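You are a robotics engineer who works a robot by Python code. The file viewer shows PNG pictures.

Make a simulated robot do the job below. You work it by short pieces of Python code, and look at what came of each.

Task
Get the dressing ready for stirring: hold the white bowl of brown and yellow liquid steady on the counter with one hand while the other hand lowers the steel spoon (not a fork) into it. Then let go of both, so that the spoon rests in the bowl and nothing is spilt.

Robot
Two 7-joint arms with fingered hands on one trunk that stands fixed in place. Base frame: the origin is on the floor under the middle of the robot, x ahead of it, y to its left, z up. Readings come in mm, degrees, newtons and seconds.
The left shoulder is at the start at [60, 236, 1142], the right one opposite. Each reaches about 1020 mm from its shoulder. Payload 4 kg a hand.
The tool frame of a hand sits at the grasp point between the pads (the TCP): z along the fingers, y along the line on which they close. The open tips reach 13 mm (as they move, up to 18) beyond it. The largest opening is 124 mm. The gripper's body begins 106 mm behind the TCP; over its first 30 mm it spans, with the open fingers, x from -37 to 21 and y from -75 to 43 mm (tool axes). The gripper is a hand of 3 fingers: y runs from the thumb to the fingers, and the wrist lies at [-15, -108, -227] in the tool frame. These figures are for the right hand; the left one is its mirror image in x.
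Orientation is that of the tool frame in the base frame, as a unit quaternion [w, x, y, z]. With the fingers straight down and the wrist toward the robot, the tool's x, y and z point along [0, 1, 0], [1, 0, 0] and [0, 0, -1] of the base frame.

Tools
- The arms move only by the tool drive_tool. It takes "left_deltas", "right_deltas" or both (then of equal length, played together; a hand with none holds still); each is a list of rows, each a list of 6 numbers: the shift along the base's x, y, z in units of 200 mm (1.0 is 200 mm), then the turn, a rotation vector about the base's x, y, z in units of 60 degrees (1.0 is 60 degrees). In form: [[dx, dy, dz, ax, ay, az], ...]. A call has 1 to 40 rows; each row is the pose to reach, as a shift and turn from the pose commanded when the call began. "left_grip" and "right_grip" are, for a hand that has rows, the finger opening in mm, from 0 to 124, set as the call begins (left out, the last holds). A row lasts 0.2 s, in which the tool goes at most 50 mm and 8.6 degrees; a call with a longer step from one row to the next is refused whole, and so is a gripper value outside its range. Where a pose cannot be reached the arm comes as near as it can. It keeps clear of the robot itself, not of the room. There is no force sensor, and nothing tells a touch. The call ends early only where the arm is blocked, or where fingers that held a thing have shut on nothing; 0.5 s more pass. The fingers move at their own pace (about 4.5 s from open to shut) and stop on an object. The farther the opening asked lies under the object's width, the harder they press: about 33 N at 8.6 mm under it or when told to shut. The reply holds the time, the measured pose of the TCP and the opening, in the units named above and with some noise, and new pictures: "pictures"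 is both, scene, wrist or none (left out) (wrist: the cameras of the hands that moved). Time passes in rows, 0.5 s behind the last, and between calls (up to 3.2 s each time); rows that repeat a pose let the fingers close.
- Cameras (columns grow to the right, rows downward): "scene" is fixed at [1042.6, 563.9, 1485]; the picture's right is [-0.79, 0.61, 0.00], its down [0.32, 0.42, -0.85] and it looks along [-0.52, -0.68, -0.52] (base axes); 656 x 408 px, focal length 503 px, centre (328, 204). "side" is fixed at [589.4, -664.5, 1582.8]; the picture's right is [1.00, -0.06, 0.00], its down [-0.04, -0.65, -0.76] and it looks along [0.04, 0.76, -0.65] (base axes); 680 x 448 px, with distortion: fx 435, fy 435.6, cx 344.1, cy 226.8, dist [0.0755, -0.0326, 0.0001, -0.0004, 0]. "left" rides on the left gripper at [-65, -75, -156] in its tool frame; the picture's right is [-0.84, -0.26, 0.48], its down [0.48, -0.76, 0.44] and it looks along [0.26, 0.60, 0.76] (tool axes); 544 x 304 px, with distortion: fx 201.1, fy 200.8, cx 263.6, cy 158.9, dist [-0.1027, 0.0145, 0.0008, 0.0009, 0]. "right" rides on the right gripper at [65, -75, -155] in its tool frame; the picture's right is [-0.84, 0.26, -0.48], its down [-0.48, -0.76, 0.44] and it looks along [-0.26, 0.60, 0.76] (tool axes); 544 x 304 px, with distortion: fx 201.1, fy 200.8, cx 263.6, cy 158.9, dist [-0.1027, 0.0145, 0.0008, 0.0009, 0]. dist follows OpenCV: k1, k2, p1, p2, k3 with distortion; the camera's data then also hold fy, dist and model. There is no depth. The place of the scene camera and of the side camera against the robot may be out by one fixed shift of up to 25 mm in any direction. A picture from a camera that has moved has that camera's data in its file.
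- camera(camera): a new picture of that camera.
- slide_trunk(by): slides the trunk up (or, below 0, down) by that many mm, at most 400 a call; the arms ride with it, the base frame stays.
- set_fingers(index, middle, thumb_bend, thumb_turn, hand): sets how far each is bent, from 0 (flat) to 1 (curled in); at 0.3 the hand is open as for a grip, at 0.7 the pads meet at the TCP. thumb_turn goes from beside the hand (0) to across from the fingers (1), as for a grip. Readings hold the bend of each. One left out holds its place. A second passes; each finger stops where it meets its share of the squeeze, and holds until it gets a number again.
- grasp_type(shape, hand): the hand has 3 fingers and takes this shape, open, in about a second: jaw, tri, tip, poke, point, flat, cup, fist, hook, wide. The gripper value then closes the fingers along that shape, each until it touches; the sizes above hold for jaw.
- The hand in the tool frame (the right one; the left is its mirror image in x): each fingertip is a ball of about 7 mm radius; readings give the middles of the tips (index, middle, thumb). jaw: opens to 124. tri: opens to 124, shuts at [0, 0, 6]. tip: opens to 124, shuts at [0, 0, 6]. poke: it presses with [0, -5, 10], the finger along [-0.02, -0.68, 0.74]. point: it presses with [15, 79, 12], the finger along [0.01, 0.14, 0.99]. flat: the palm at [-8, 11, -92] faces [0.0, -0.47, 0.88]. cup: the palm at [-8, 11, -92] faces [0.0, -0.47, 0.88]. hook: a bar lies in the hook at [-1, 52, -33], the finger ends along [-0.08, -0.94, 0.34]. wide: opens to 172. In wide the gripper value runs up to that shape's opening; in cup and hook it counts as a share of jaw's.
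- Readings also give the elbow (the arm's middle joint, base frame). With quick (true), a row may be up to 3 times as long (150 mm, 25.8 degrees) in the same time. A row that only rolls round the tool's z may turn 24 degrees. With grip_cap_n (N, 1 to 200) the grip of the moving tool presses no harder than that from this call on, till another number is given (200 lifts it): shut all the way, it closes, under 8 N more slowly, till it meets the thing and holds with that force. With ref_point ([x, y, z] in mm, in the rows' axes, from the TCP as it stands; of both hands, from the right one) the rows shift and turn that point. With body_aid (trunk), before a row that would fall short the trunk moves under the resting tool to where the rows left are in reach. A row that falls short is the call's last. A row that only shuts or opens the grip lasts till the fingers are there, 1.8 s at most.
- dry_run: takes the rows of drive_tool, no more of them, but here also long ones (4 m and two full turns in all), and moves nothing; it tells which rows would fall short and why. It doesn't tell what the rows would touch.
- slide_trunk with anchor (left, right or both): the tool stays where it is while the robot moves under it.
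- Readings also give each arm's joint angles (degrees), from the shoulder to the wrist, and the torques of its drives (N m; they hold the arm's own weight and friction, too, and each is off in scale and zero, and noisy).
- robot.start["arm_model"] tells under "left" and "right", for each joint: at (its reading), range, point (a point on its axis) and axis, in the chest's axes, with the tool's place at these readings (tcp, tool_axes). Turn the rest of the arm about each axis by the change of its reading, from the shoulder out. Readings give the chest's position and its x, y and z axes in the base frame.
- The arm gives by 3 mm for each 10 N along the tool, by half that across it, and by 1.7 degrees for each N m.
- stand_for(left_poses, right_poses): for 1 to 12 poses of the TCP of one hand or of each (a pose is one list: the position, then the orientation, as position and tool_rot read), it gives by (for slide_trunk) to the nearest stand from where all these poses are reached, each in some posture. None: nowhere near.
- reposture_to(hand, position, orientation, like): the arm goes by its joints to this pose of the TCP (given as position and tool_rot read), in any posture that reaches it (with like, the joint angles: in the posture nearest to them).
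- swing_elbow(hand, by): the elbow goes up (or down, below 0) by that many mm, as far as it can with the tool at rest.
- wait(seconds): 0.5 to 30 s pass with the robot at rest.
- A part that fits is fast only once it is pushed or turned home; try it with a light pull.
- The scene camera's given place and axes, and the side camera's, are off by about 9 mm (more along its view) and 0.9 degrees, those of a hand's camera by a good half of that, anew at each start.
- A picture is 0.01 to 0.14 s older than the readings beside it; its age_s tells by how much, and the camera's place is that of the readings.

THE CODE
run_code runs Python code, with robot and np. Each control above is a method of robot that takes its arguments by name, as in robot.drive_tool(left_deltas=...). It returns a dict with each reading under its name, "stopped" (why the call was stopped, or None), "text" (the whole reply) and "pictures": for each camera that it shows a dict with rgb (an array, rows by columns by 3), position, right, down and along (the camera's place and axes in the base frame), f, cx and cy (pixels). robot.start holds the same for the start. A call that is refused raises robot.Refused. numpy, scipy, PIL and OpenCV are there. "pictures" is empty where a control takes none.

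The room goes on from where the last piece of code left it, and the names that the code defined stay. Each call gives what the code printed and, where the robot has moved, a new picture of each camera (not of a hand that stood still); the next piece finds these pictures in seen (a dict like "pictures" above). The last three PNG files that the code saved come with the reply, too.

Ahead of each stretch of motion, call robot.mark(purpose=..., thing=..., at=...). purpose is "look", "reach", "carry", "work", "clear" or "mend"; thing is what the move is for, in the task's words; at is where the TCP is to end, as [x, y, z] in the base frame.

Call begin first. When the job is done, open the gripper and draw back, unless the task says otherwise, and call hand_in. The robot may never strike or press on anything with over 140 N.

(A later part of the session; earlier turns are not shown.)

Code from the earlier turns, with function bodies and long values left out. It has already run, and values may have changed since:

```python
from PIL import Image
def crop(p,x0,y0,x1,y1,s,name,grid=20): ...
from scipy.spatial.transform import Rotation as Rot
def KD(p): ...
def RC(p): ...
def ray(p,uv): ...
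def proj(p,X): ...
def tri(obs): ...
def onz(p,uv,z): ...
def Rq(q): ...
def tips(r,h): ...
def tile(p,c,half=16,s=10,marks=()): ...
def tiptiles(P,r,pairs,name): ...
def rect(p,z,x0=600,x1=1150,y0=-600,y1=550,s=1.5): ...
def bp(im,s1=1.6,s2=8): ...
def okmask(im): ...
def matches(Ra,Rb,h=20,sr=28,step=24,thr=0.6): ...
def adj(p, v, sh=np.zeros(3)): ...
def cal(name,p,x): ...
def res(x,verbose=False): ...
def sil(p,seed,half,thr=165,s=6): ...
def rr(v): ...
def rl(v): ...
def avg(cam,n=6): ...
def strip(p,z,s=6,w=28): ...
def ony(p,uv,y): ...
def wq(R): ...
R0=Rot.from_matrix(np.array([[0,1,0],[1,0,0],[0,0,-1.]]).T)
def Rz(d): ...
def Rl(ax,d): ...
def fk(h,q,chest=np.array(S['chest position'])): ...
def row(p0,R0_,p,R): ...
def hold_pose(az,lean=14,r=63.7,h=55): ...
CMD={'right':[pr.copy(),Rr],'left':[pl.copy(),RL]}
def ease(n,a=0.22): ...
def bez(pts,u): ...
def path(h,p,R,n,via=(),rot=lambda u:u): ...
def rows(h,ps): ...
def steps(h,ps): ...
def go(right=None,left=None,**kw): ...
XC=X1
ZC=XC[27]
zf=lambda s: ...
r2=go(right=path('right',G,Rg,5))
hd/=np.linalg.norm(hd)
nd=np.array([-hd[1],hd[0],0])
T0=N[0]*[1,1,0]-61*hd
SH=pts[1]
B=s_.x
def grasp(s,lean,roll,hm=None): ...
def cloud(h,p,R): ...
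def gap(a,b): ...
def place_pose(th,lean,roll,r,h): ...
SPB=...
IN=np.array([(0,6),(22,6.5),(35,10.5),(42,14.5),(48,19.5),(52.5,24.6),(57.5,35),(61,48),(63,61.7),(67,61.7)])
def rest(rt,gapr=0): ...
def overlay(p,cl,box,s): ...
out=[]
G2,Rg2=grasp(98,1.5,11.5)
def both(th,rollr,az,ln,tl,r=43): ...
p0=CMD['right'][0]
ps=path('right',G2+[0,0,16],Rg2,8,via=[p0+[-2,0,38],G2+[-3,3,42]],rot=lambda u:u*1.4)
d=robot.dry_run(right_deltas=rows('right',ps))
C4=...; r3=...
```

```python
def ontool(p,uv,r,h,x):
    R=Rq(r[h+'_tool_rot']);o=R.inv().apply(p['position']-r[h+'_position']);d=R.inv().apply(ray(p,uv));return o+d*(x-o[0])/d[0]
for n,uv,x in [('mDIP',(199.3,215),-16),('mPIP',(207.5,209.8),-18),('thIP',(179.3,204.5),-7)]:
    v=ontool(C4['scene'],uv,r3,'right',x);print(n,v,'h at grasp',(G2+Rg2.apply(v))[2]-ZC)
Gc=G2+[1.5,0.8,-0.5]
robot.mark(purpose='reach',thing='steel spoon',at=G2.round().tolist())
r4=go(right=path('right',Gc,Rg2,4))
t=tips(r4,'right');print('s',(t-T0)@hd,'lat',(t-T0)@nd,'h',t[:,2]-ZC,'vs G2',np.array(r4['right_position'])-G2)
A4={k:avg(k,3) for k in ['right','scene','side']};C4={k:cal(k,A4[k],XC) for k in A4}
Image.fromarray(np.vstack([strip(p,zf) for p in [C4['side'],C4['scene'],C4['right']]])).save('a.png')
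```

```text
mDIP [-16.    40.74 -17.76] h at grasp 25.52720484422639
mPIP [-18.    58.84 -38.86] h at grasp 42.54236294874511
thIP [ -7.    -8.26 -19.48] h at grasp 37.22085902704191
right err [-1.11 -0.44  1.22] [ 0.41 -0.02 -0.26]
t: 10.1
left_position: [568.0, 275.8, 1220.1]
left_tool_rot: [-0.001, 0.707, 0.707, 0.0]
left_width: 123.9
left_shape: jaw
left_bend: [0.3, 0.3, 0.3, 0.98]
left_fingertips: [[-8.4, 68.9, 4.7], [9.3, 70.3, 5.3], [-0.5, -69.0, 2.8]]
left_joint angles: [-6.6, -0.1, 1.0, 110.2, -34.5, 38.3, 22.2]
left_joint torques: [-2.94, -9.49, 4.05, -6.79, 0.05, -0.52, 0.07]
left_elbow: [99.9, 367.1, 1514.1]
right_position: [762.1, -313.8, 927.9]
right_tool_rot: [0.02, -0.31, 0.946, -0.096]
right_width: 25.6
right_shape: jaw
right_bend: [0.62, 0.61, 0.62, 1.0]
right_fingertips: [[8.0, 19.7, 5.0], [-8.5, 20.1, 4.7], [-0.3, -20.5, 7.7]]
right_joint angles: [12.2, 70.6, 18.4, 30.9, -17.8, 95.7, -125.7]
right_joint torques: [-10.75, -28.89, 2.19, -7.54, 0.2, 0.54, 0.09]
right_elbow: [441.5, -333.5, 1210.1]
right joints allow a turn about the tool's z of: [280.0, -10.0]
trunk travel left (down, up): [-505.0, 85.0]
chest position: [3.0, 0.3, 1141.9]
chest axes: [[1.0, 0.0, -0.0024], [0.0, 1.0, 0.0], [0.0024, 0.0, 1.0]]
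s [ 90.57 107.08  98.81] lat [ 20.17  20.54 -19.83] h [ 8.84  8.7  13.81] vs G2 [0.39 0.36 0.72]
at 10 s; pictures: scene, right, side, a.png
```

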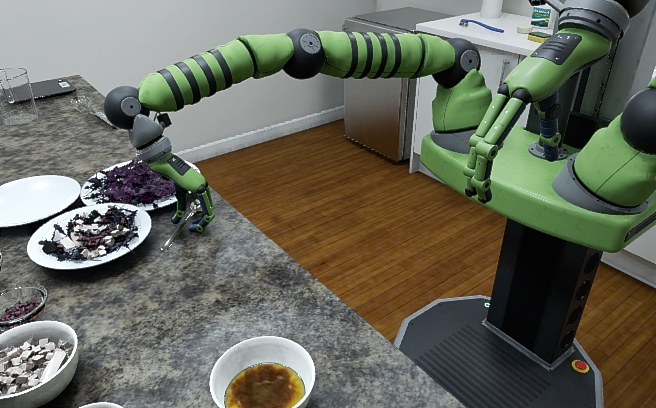

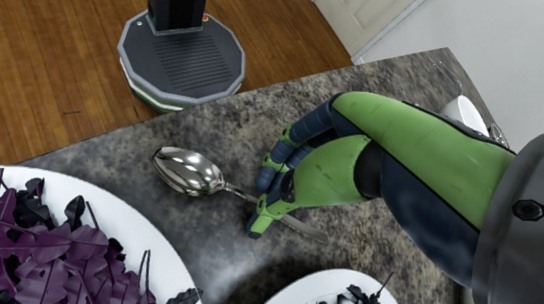

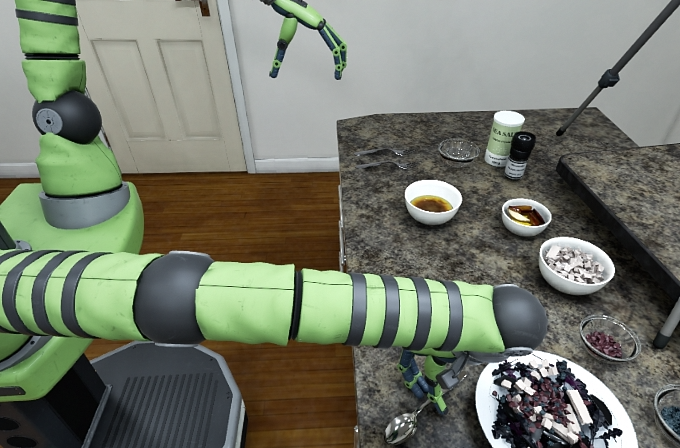

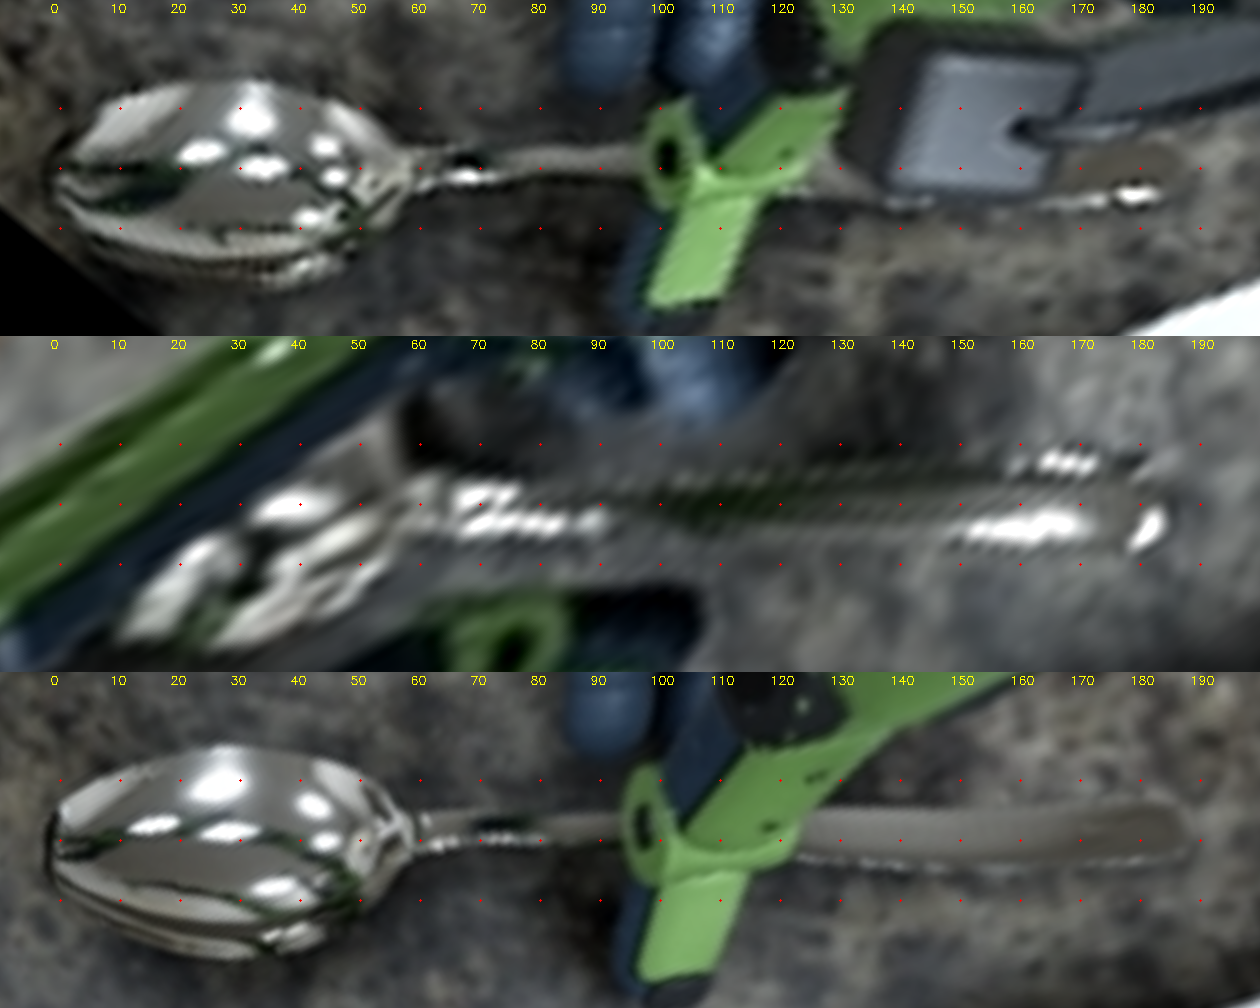

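```python
Gd=Gc+[0,0,-0.9]+0.5*nd
r5=go(right=[(Gd,Rg2)]*4,right_grip=0,grip_cap_n=14)
t=tips(r5,'right');print('s',(t-T0)@hd,'lat',(t-T0)@nd,'h',t[:,2]-ZC)
A5={k:avg(k,3) for k in ['right','scene','side']};C5={k:cal(k,A5[k],XC) for k in A5}
Image.fromarray(np.vstack([strip(p,zf) for p in [C5['side'],C5['scene'],C5['right']]])).save('a.png')
_=crop(A5['right'],135,130,345,260,6,'b.png',10)
```

```text
right err [-0.92 -0.04  0.82] [ 0.41 -0.02 -0.26]
t: 11.4
left_position: [568.0, 275.9, 1220.1]
left_tool_rot: [-0.001, 0.707, 0.707, 0.0]
left_width: 123.9
left_shape: jaw
left_bend: [0.3, 0.3, 0.3, 0.98]
left_fingertips: [[-8.4, 68.9, 4.7], [9.3, 70.3, 5.3], [-0.5, -69.0, 2.8]]
left_joint angles: [-6.6, -0.1, 1.0, 110.2, -34.5, 38.3, 22.2]
left_joint torques: [-2.7, -9.74, 4.35, -6.7, 0.01, -0.5, 0.04]
left_elbow: [99.9, 367.1, 1514.1]
right_position: [762.0, -313.0, 926.6]
right_tool_rot: [0.02, -0.31, 0.946, -0.096]
right_width: 7.0
right_shape: jaw
right_bend: [0.7, 0.69, 0.66, 1.0]
right_fingertips: [[7.6, 7.5, 5.7], [-9.6, 7.5, 4.9], [0.3, -12.8, 7.8]]
right_joint angles: [12.1, 70.6, 18.4, 31.0, -17.8, 95.6, -125.6]
right_joint torques: [-10.35, -29.5, 1.94, -7.09, 0.3, 0.46, 0.15]
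right_elbow: [441.5, -333.5, 1210.1]
right joints allow a turn about the tool's z of: [280.0, -10.0]
trunk travel left (down, up): [-505.0, 85.0]
chest position: [3.0, 0.3, 1141.9]
chest axes: [[1.0, 0.0, -0.0024], [0.0, 1.0, 0.0], [0.0024, 0.0, 1.0]]
s [ 91.35 108.57  98.6 ] lat [  8.76   8.84 -11.59] h [ 9.21  9.62 10.93]
at 11 s; pictures: scene, right, side, a.png, b.png
```

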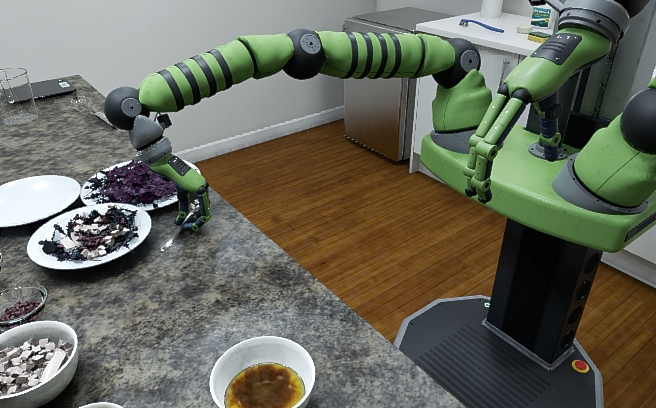

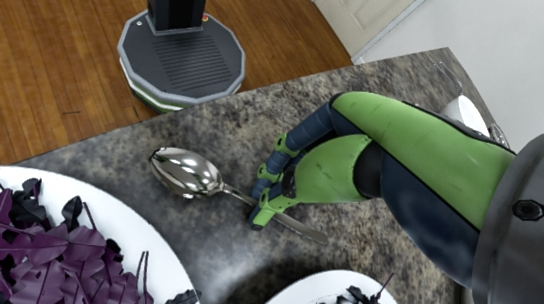

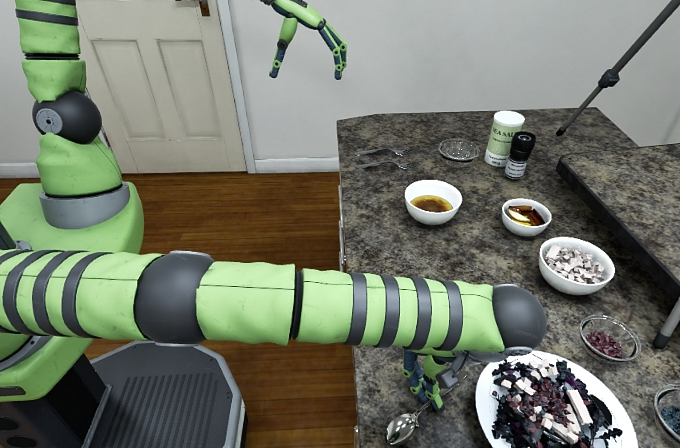

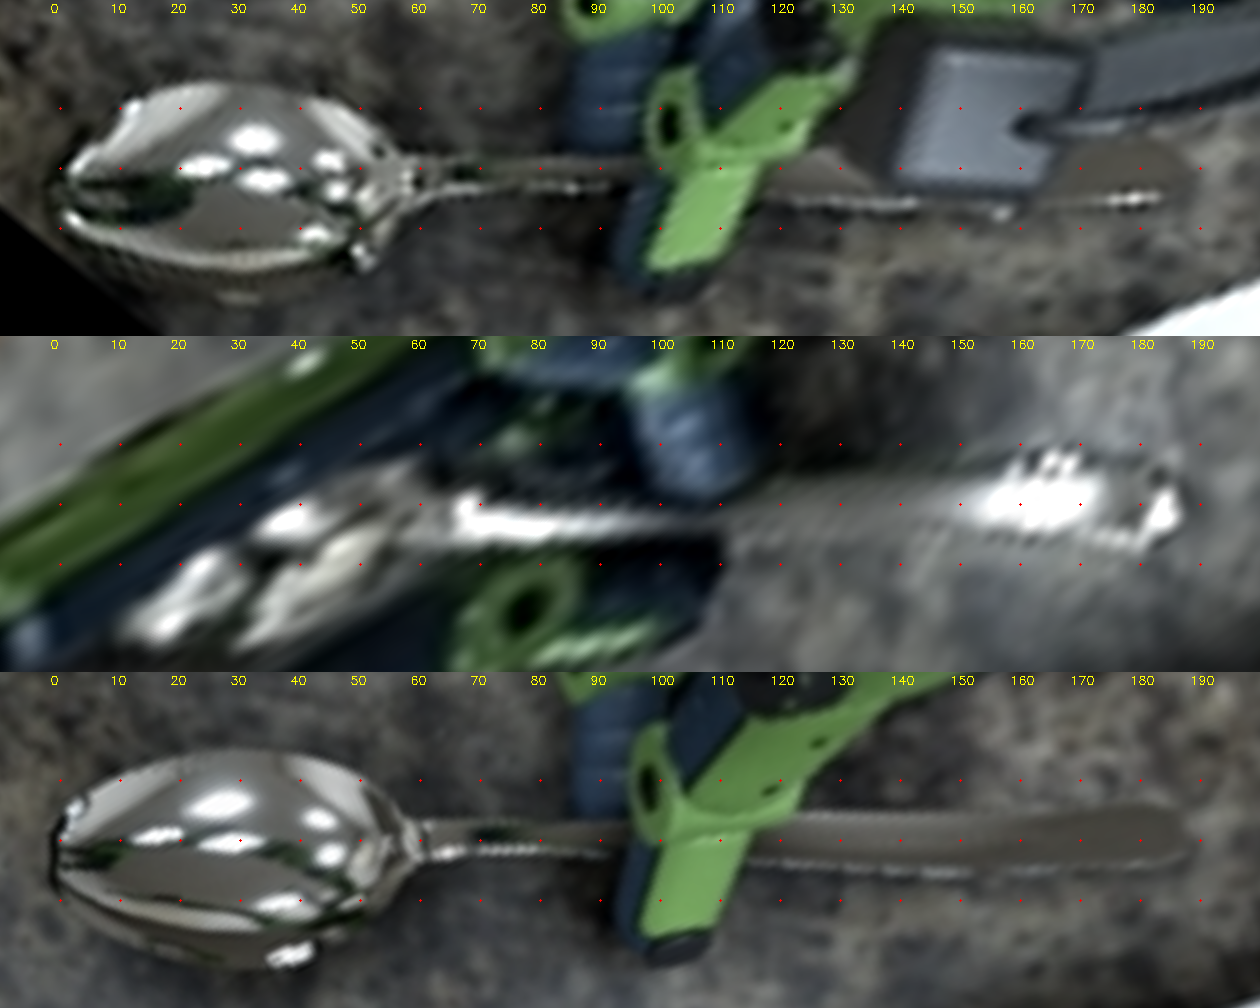

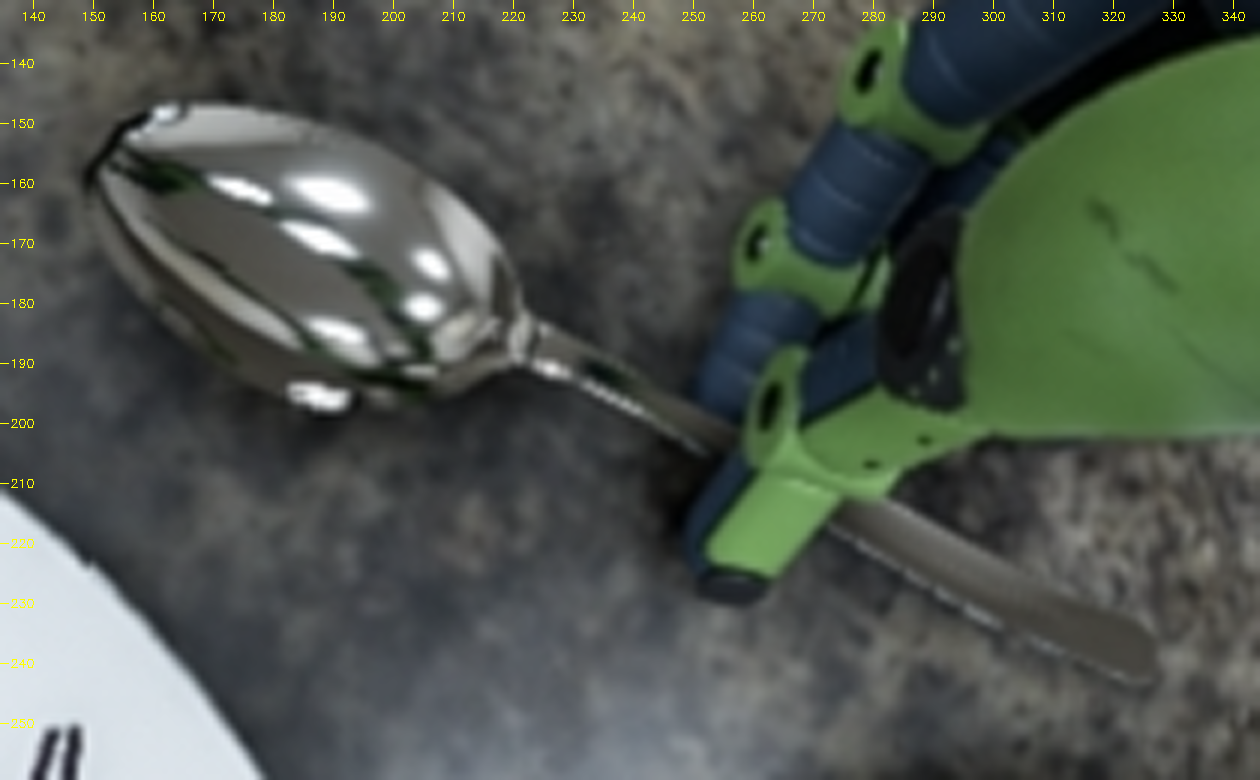

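```python
CAP=[((8,9,5),(9,24,-16),7),((9,24,-16),(12,37,-45),8.5),((12,37,-45),(12,36,-100),10),
((-9,9,5),(-9,32,-14),7.5),((-9,32,-14),(-10,53,-35),8.5),((-10,53,-35),(-10,40,-103),10),
((0,-10,7),(2,0,-20),8),((2,0,-20),(5,-4,-65),10),((5,-4,-65),(6,-30,-115),16),
((-2,27,-110),(-8,-20,-145),22),((-12,-45,-148),(-15,-62,-168),36),((-15,-70,-178),(-15,-108,-227),42),((66,-79,-160),(67,-82,-164),19)]
print('thumb IP now',ontool(C5['right'],(263,197.5),r5,'right',8),'index DIP',ontool(C5['right'],(260.8,169.5),r5,'right',16))
def hold2(az,ln,tl,h=50):
    u=np.array([np.cos(np.radians(az)),np.sin(np.radians(az)),0]);n=-u*np.cos(np.radians(11))+np.array([0,0,np.sin(np.radians(11))])
    R=Rot.from_rotvec(n*np.radians(tl))*Rz(az-180)*R0*Rl('x',-ln)
    c=np.array([B[0],B[1],ZC+h])+u*np.interp(h,IN[:-1,1],IN[:-1,0])+6.7*n
    return c-R.apply([0,8,5.2]),R
R5=Rq(r5['right_tool_rot']);p5=np.array(r5['right_position'])
SPT=R5.inv().apply(np.array([T0+s*hd-1.3*nd+[0,0,ZC+z] for s,z in SPB])-p5);print(SPT)
for th,rl_ in [(-55,-4),(-45,-3)]:
  p,R=place_pose(th,1.5-31,rl_,44,67)
  for az,tl in [(115,0),(125,0),(135,0),(140,-15),(150,-20),(155,-30),(165,-40)]:
    Hh,Rh=hold2(az,32,tl);cl=cloud('left',Hh,Rh);cr=cloud('right',p,R)
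    print(th,az,tl,gap(cr,cl),'bodies',gap(cr[72:],cl),gap(cr,cl[72:]),'low',round((cl[72:,2]-cl[72:,3]).min()-ZC),Hh+Rh.apply([15,-108,-227]),(Hh+Rh.apply([[-8,8,5],[9,8,5],[0,-11,7]]))[:,2]-ZC)
```

```text
thumb IP now [  8.    -2.76 -14.92] index DIP [ 16.    23.5  -10.26]
[[ 98.99  -3.31   4.97]
 [ 95.89  -2.43   9.32]
 [ 90.81  -1.66  13.13]
 [ 83.74  -1.04  16.11]
 [ 76.7   -0.71  17.63]
 [ 68.69  -0.59  18.04]
 [ 58.73  -0.88  16.35]
 [ 48.83  -1.75  11.71]
 [ 41.96  -2.91   5.67]
 [ 37.99  -3.21   4.11]
 [ -1.09  -2.33   7.66]
 [-41.18  -1.44  11.29]
 [-81.27  -0.58  14.72]
 [-89.25  -0.77  13.57]]
-55 115 0 (19, 2, 5) bodies (25, 0, 5) (44, 9, 0) low 117 [ 753.1   411.91 1097.24] [51.45 51.45 39.68]
-55 125 0 (24, 2, 5) bodies (28, 0, 5) (44, 9, 0) low 117 [ 710.1   390.1  1097.24] [51.45 51.45 39.68]
-55 135 0 (23, 8, 5) bodies (30, 0, 5) (35, 12, 0) low 117 [ 671.55  361.17 1097.24] [51.45 51.45 39.68]
-55 140 -15 (28, 2, 5) bodies (34, 0, 5) (49, 9, 0) low 110 [ 684.57  377.43 1087.56] [53.47 49.16 39.97]
-55 150 -20 (32, 2, 5) bodies (39, 0, 5) (48, 12, 0) low 106 [ 656.67  355.98 1081.83] [54.12 48.42 40.19]
-55 155 -30 (37, 2, 5) bodies (46, 0, 5) (58, 12, 0) low 95 [ 653.81  360.67 1066.83] [55.35 47.01 40.8 ]
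-55 165 -40 (42, 8, 2) bodies (52, 3, 8) (58, 12, 0) low 81 [ 630.93  344.15 1047.53] [56.45 45.73 41.63]
-45 115 0 (15, 2, 5) bodies (23, 0, 5) (41, 9, 0) low 117 [ 753.1   411.91 1097.24] [51.45 51.45 39.68]
-45 125 0 (20, 2, 5) bodies (25, 0, 5) (44, 9, 0) low 117 [ 710.1   390.1  1097.24] [51.45 51.45 39.68]
-45 135 0 (24, 8, 5) bodies (28, 0, 5) (44, 9, 0) low 117 [ 671.55  361.17 1097.24] [51.45 51.45 39.68]
-45 140 -15 (23, 2, 5) bodies (31, 0, 5) (48, 9, 0) low 110 [ 684.57  377.43 1087.56] [53.47 49.16 39.97]
-45 150 -20 (28, 2, 5) bodies (36, 0, 5) (52, 9, 0) low 106 [ 656.67  355.98 1081.83] [54.12 48.42 40.19]
-45 155 -30 (32, 2, 5) bodies (44, 0, 5) (60, 9, 0) low 95 [ 653.81  360.67 1066.83] [55.35 47.01 40.8 ]
-45 165 -40 (40, 2, 5) bodies (53, 0, 2) (71, 9, 0) low 81 [ 630.93  344.15 1047.53] [56.45 45.73 41.63]
at 11 s; pictures: none, as the robot has not moved
```

```python
AZ=152
H,RH=hold2(AZ,32,-25,48.5)
ua=np.array([np.cos(np.radians(AZ)),np.sin(np.radians(AZ)),0])
PH=H+[0,0,45]+8*ua
ps=path('left',PH,RH,16,via=[PH+[0,0,110]+35*ua],rot=lambda u:u*1.1)
print(H,steps('left',ps))
d=robot.dry_run(left_deltas=rows('left',ps+[(H,RH)]));print(d['text'])
if d['text'].startswith('every row'):
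    robot.mark(purpose='reach',thing='white bowl of brown and yellow liquid',at=H.round().tolist())
    r6=go(left=ps,left_grip=42)
    A6={k:avg(k,3) for k in ['left','scene','side']};C6={k:cal(k,A6[k],XC) for k in A6}
    tiptiles(C6,r6,[('side','left'),('scene','left'),('left','left')],'b.png')
    def rimview(Cs,name,half=60,s=4,extra=None):
        a=np.linspace(0,2*np.pi,48);W=np.c_[B[0]+B[3]*np.cos(a),B[1]+B[3]*np.sin(a),np.full(48,B[2])]
        if extra is not None: W=np.vstack([W,extra])
        vis=[]
        for k,p in Cs.items():
            hf={'side':45,'scene':72}.get(k,90)
            vis.append(tile(p,proj(p,B[:3]),hf,360//hf,[(u,v,.2 if k=='side' else .3) for u,v in proj(p,W)]))
        if len(vis)%2: vis.append(vis[0]*0)
        Image.fromarray(np.vstack([np.hstack(vis[i:i+2]) for i in range(0,len(vis),2)])).save(name)
    rimview(C6,'a.png')
```

```text
[800.09 186.09 960.28] (np.float64(32.41389841600624), np.float64(4.198992494442335))
every row is in reach
left fingertips at the last pose, as now bent (base frame): [[853.0, 159.0, 995.0], [861.0, 171.0, 988.0], [742.0, 203.0, 925.0]]
left err [-0.42 -2.15 -2.08] [-0.15 -0.02 -0.09]
t: 15.8
left_position: [792.6, 187.7, 1003.2]
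left_tool_rot: [0.343, 0.795, 0.499, -0.047]
left_width: 41.5
left_shape: jaw
left_bend: [0.56, 0.56, 0.57, 1.0]
left_fingertips: [[-8.2, 28.2, 5.2], [9.2, 27.8, 4.6], [0.4, -29.1, 6.6]]
left_joint angles: [48.8, 62.9, 60.9, 89.5, -5.8, 8.6, -48.8]
left_joint torques: [-6.62, -23.35, 14.37, -1.14, 0.5, -0.22, 0.11]
left_elbow: [325.0, 527.0, 1210.7]
right_position: [762.8, -312.2, 928.2]
right_tool_rot: [0.02, -0.31, 0.946, -0.096]
right_width: 5.4
right_shape: jaw
right_bend: [0.7, 0.7, 0.67, 1.0]
right_fingertips: [[7.6, 5.8, 4.8], [-9.6, 7.1, 4.6], [-1.6, -9.9, 8.2]]
right_joint angles: [12.2, 70.4, 18.5, 31.4, -17.7, 95.4, -125.6]
right_joint torques: [-10.13, -27.39, 2.06, -7.18, 0.24, 0.41, 0.1]
right_elbow: [443.7, -333.0, 1209.0]
left joints allow a turn about the tool's z of: [100.0, -60.0]
trunk travel left (down, up): [-505.0, 85.0]
chest position: [3.0, 0.6, 1141.4]
chest axes: [[1.0, 0.0, -0.0029], [0.0, 1.0, -0.0004], [0.0029, 0.0004, 1.0]]
side left [[415.7, 176.5], [417.8, 175.5], [394.9, 183.5]]
scene left [[295.3, 341.3], [296.3, 355.1], [332.9, 354.0]]
left left [[270.5, 177.8], [255.5, 186.1], [281.9, 239.0]]
at 16 s; pictures: scene, left, side, b.png, a.png
```

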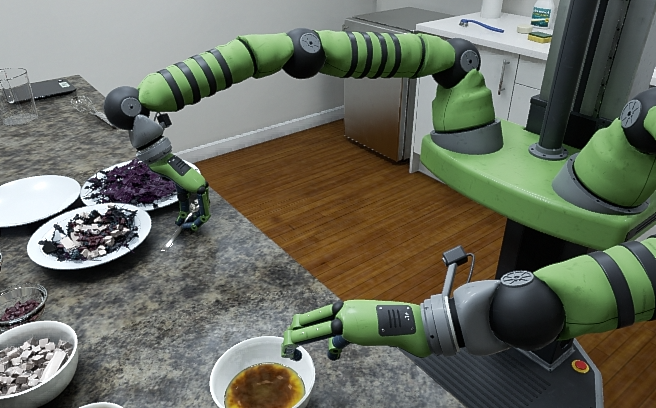

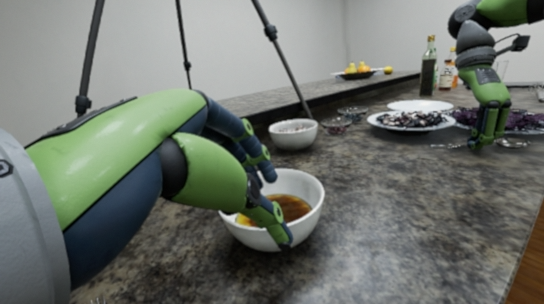

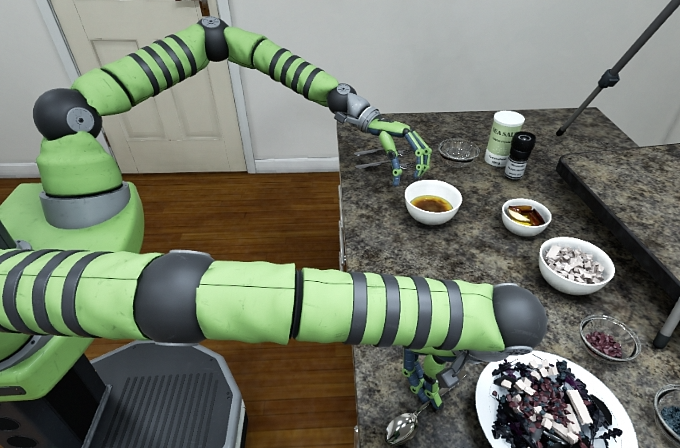

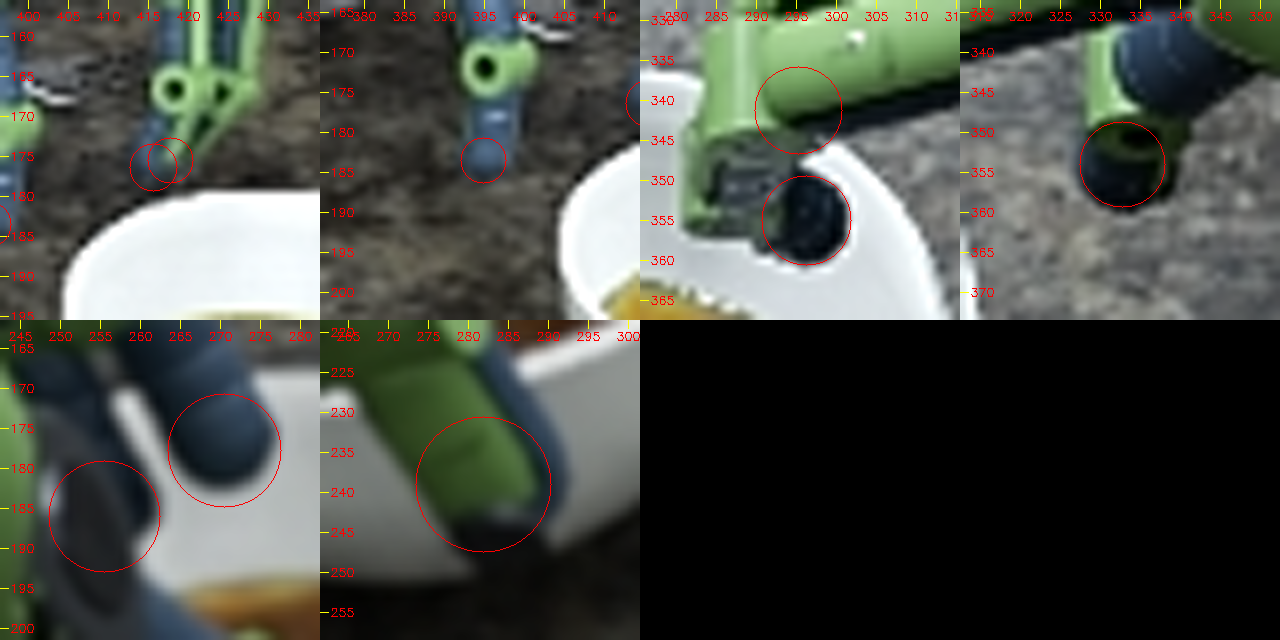

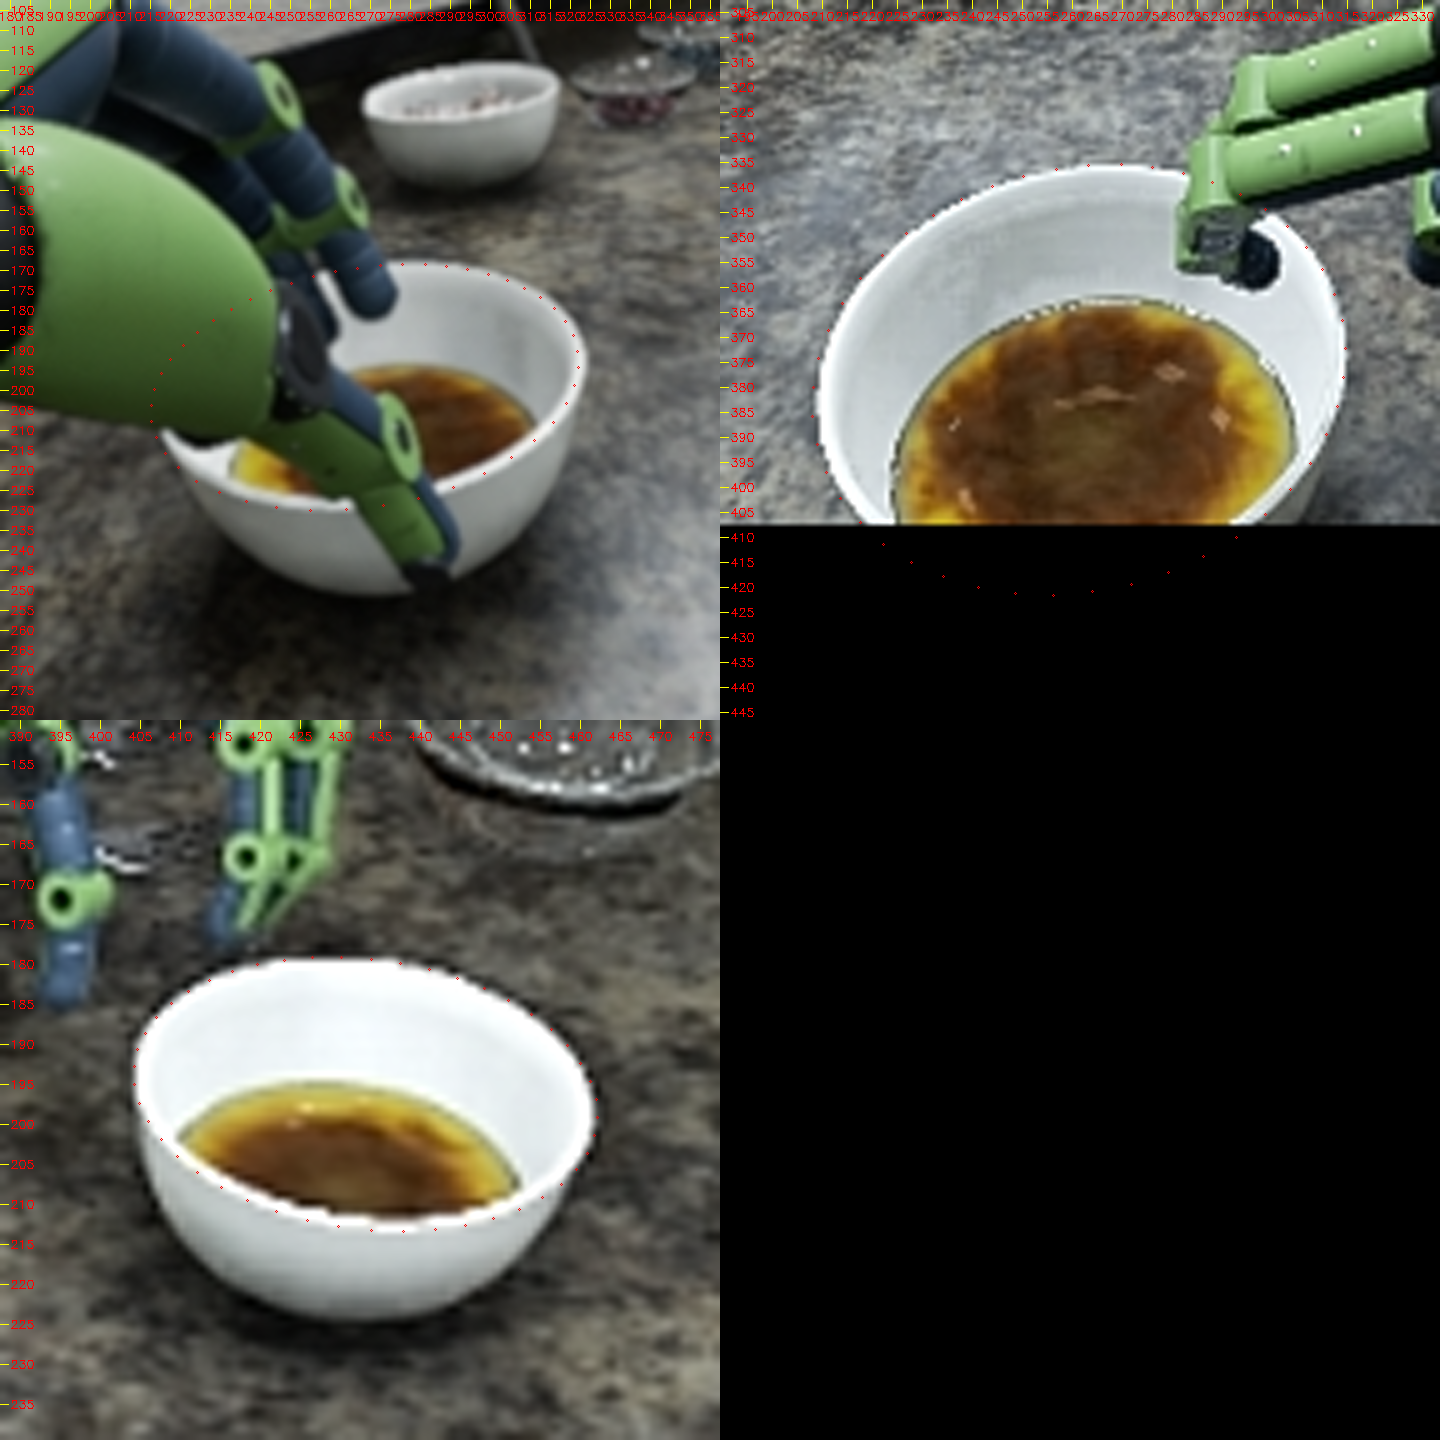

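```python
Hc=H+[0.3,1.2,0.8]
r7=go(left=path('left',Hc,RH,6))
def polar(X):
    X=np.array(X).reshape(-1,3);d=X[:,:2]-B[:2];return np.c_[np.linalg.norm(d,axis=1),np.degrees(np.arctan2(d[:,1],d[:,0])),X[:,2]-ZC]
print(polar(tips(r7,'left')),np.array(r7['left_position'])-H)
A7={k:avg(k,3) for k in ['left','scene','side','right']};C7={k:cal(k,A7[k],XC) for k in A7}
rimview({k:C7[k] for k in ['left','scene','side']},'a.png')
_=crop(A7['right'],135,130,345,260,6,'b.png',10)
```

```text
left err [-2.19  1.11 -0.28] [-0.04 -0.01  0.09]
t: 17.5
left_position: [798.2, 188.4, 960.8]
left_tool_rot: [0.342, 0.794, 0.5, -0.046]
left_width: 41.5
left_shape: jaw
left_bend: [0.56, 0.56, 0.57, 1.0]
left_fingertips: [[-8.2, 28.2, 5.2], [9.2, 27.8, 4.6], [0.4, -29.1, 6.6]]
left_joint angles: [49.2, 68.4, 60.7, 87.5, -8.0, 8.2, -51.6]
left_joint torques: [-6.44, -22.75, 14.75, -0.34, 0.34, -0.13, 0.01]
left_elbow: [334.2, 525.5, 1173.9]
right_position: [762.9, -312.1, 928.2]
right_tool_rot: [0.02, -0.31, 0.946, -0.096]
right_width: 5.5
right_shape: jaw
right_bend: [0.7, 0.7, 0.67, 1.0]
right_fingertips: [[7.6, 5.8, 4.8], [-9.6, 7.1, 4.6], [0.3, -11.9, 7.9]]
right_joint angles: [12.2, 70.4, 18.5, 31.4, -17.8, 95.4, -125.6]
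right_joint torques: [-9.77, -27.88, 1.81, -6.96, 0.18, 0.47, 0.11]
right_elbow: [439.9, -333.3, 1211.3]
left joints allow a turn about the tool's z of: [100.0, -60.0]
trunk travel left (down, up): [-505.0, 85.0]
chest position: [3.0, 0.6, 1141.4]
chest axes: [[1.0, 0.0, -0.003], [0.0, 1.0, -0.0004], [0.003, 0.0004, 1.0]]
[[ 40.77 156.46  63.76]
 [ 41.91 134.25  56.79]
 [ 88.3  155.05  30.62]] [-1.89  2.31  0.52]
at 17 s; pictures: scene, left, side, a.png, b.png
```

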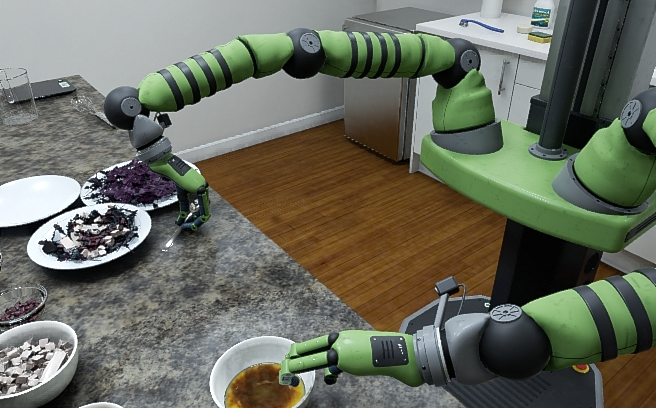

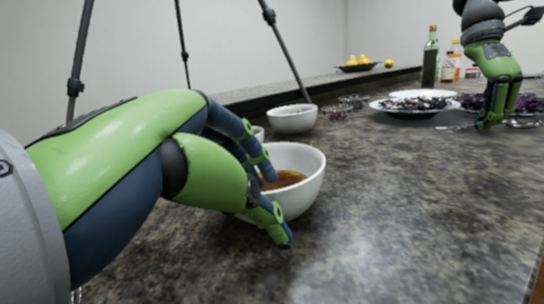

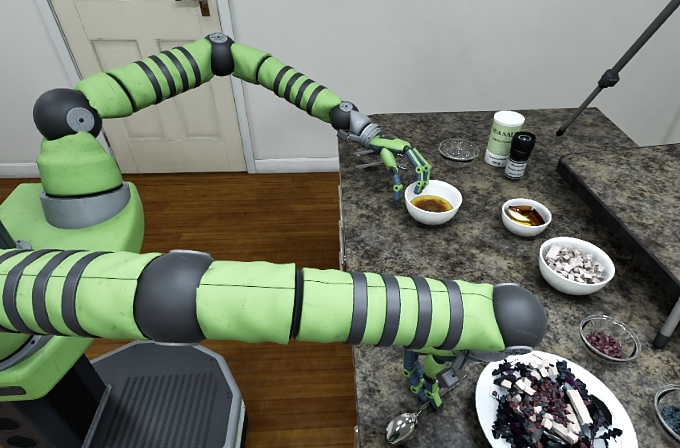

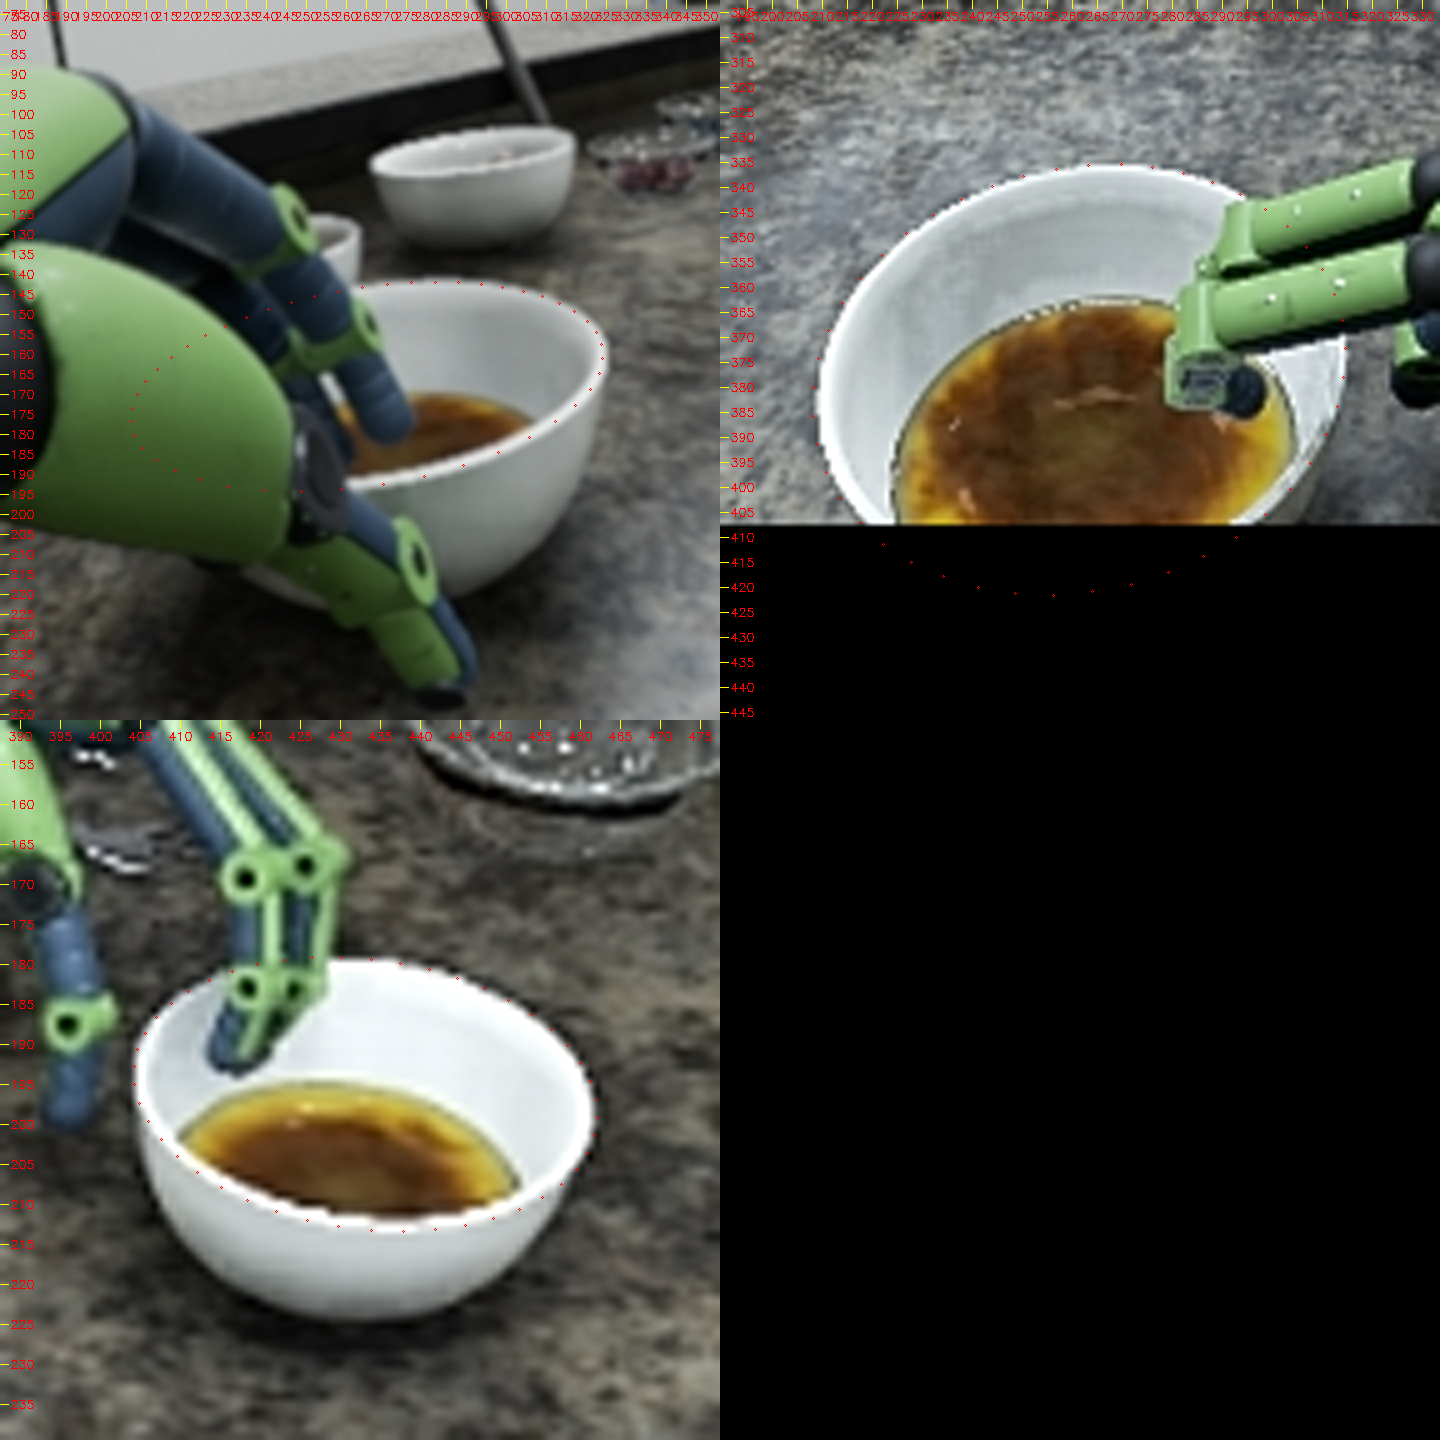

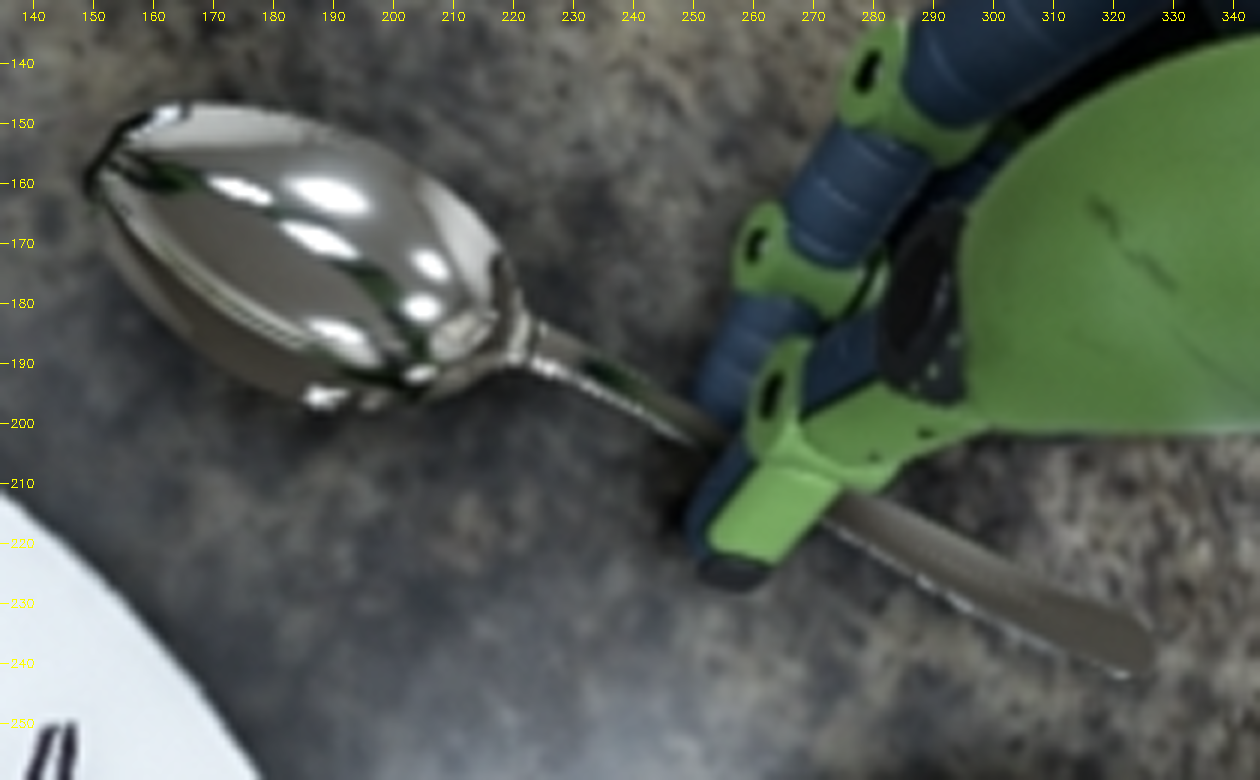

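```python
Hd=H+[0.8,-0.6,-0.5]
robot.mark(purpose='work',thing='white bowl of brown and yellow liquid (hold it steady)',at=H.round().tolist())
r8=go(left=[(Hd,RH)]*7,left_grip=0,grip_cap_n=10)
print(polar(tips(r8,'left')),np.array(r8['left_position'])-H)
A8={k:avg(k,3) for k in ['left','scene','side']};C8={k:cal(k,A8[k],XC) for k in A8}
rimview(C8,'a.png')
```

```text
left err [-2.29  0.41  0.32] [-0.04 -0.01  0.09]
t: 19.4
left_position: [798.6, 185.9, 960.1]
left_tool_rot: [0.342, 0.794, 0.5, -0.046]
left_width: 4.2
left_shape: jaw
left_bend: [0.7, 0.7, 0.68, 1.0]
left_fingertips: [[-7.5, 7.7, 4.8], [8.8, 7.5, 5.7], [0.0, -8.2, 7.7]]
left_joint angles: [49.0, 68.5, 60.7, 87.5, -8.0, 8.0, -51.6]
left_joint torques: [-5.16, -22.16, 12.94, 0.18, 0.24, -0.02, 0.0]
left_elbow: [333.7, 528.1, 1172.2]
right_position: [762.9, -312.1, 928.2]
right_tool_rot: [0.02, -0.31, 0.946, -0.096]
right_width: 5.5
right_shape: jaw
right_bend: [0.7, 0.7, 0.67, 1.0]
right_fingertips: [[7.6, 5.8, 4.8], [-9.6, 7.1, 4.6], [0.3, -11.9, 7.9]]
right_joint angles: [12.1, 70.4, 18.5, 31.4, -17.8, 95.4, -125.6]
right_joint torques: [-9.79, -27.56, 1.82, -6.87, 0.16, 0.44, 0.14]
right_elbow: [439.9, -333.3, 1211.3]
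left joints allow a turn about the tool's z of: [100.0, -60.0]
trunk travel left (down, up): [-505.0, 85.0]
chest position: [3.0, 0.5, 1141.4]
chest axes: [[1.0, 0.0, -0.003], [0.0, 1.0, -0.0004], [0.003, 0.0004, 1.0]]
[[ 57.27 159.56  52.88]
 [ 55.61 144.92  45.32]
 [ 68.4  155.62  39.65]] [-1.49 -0.19 -0.18]
at 19 s; pictures: scene, left, side, a.png
```

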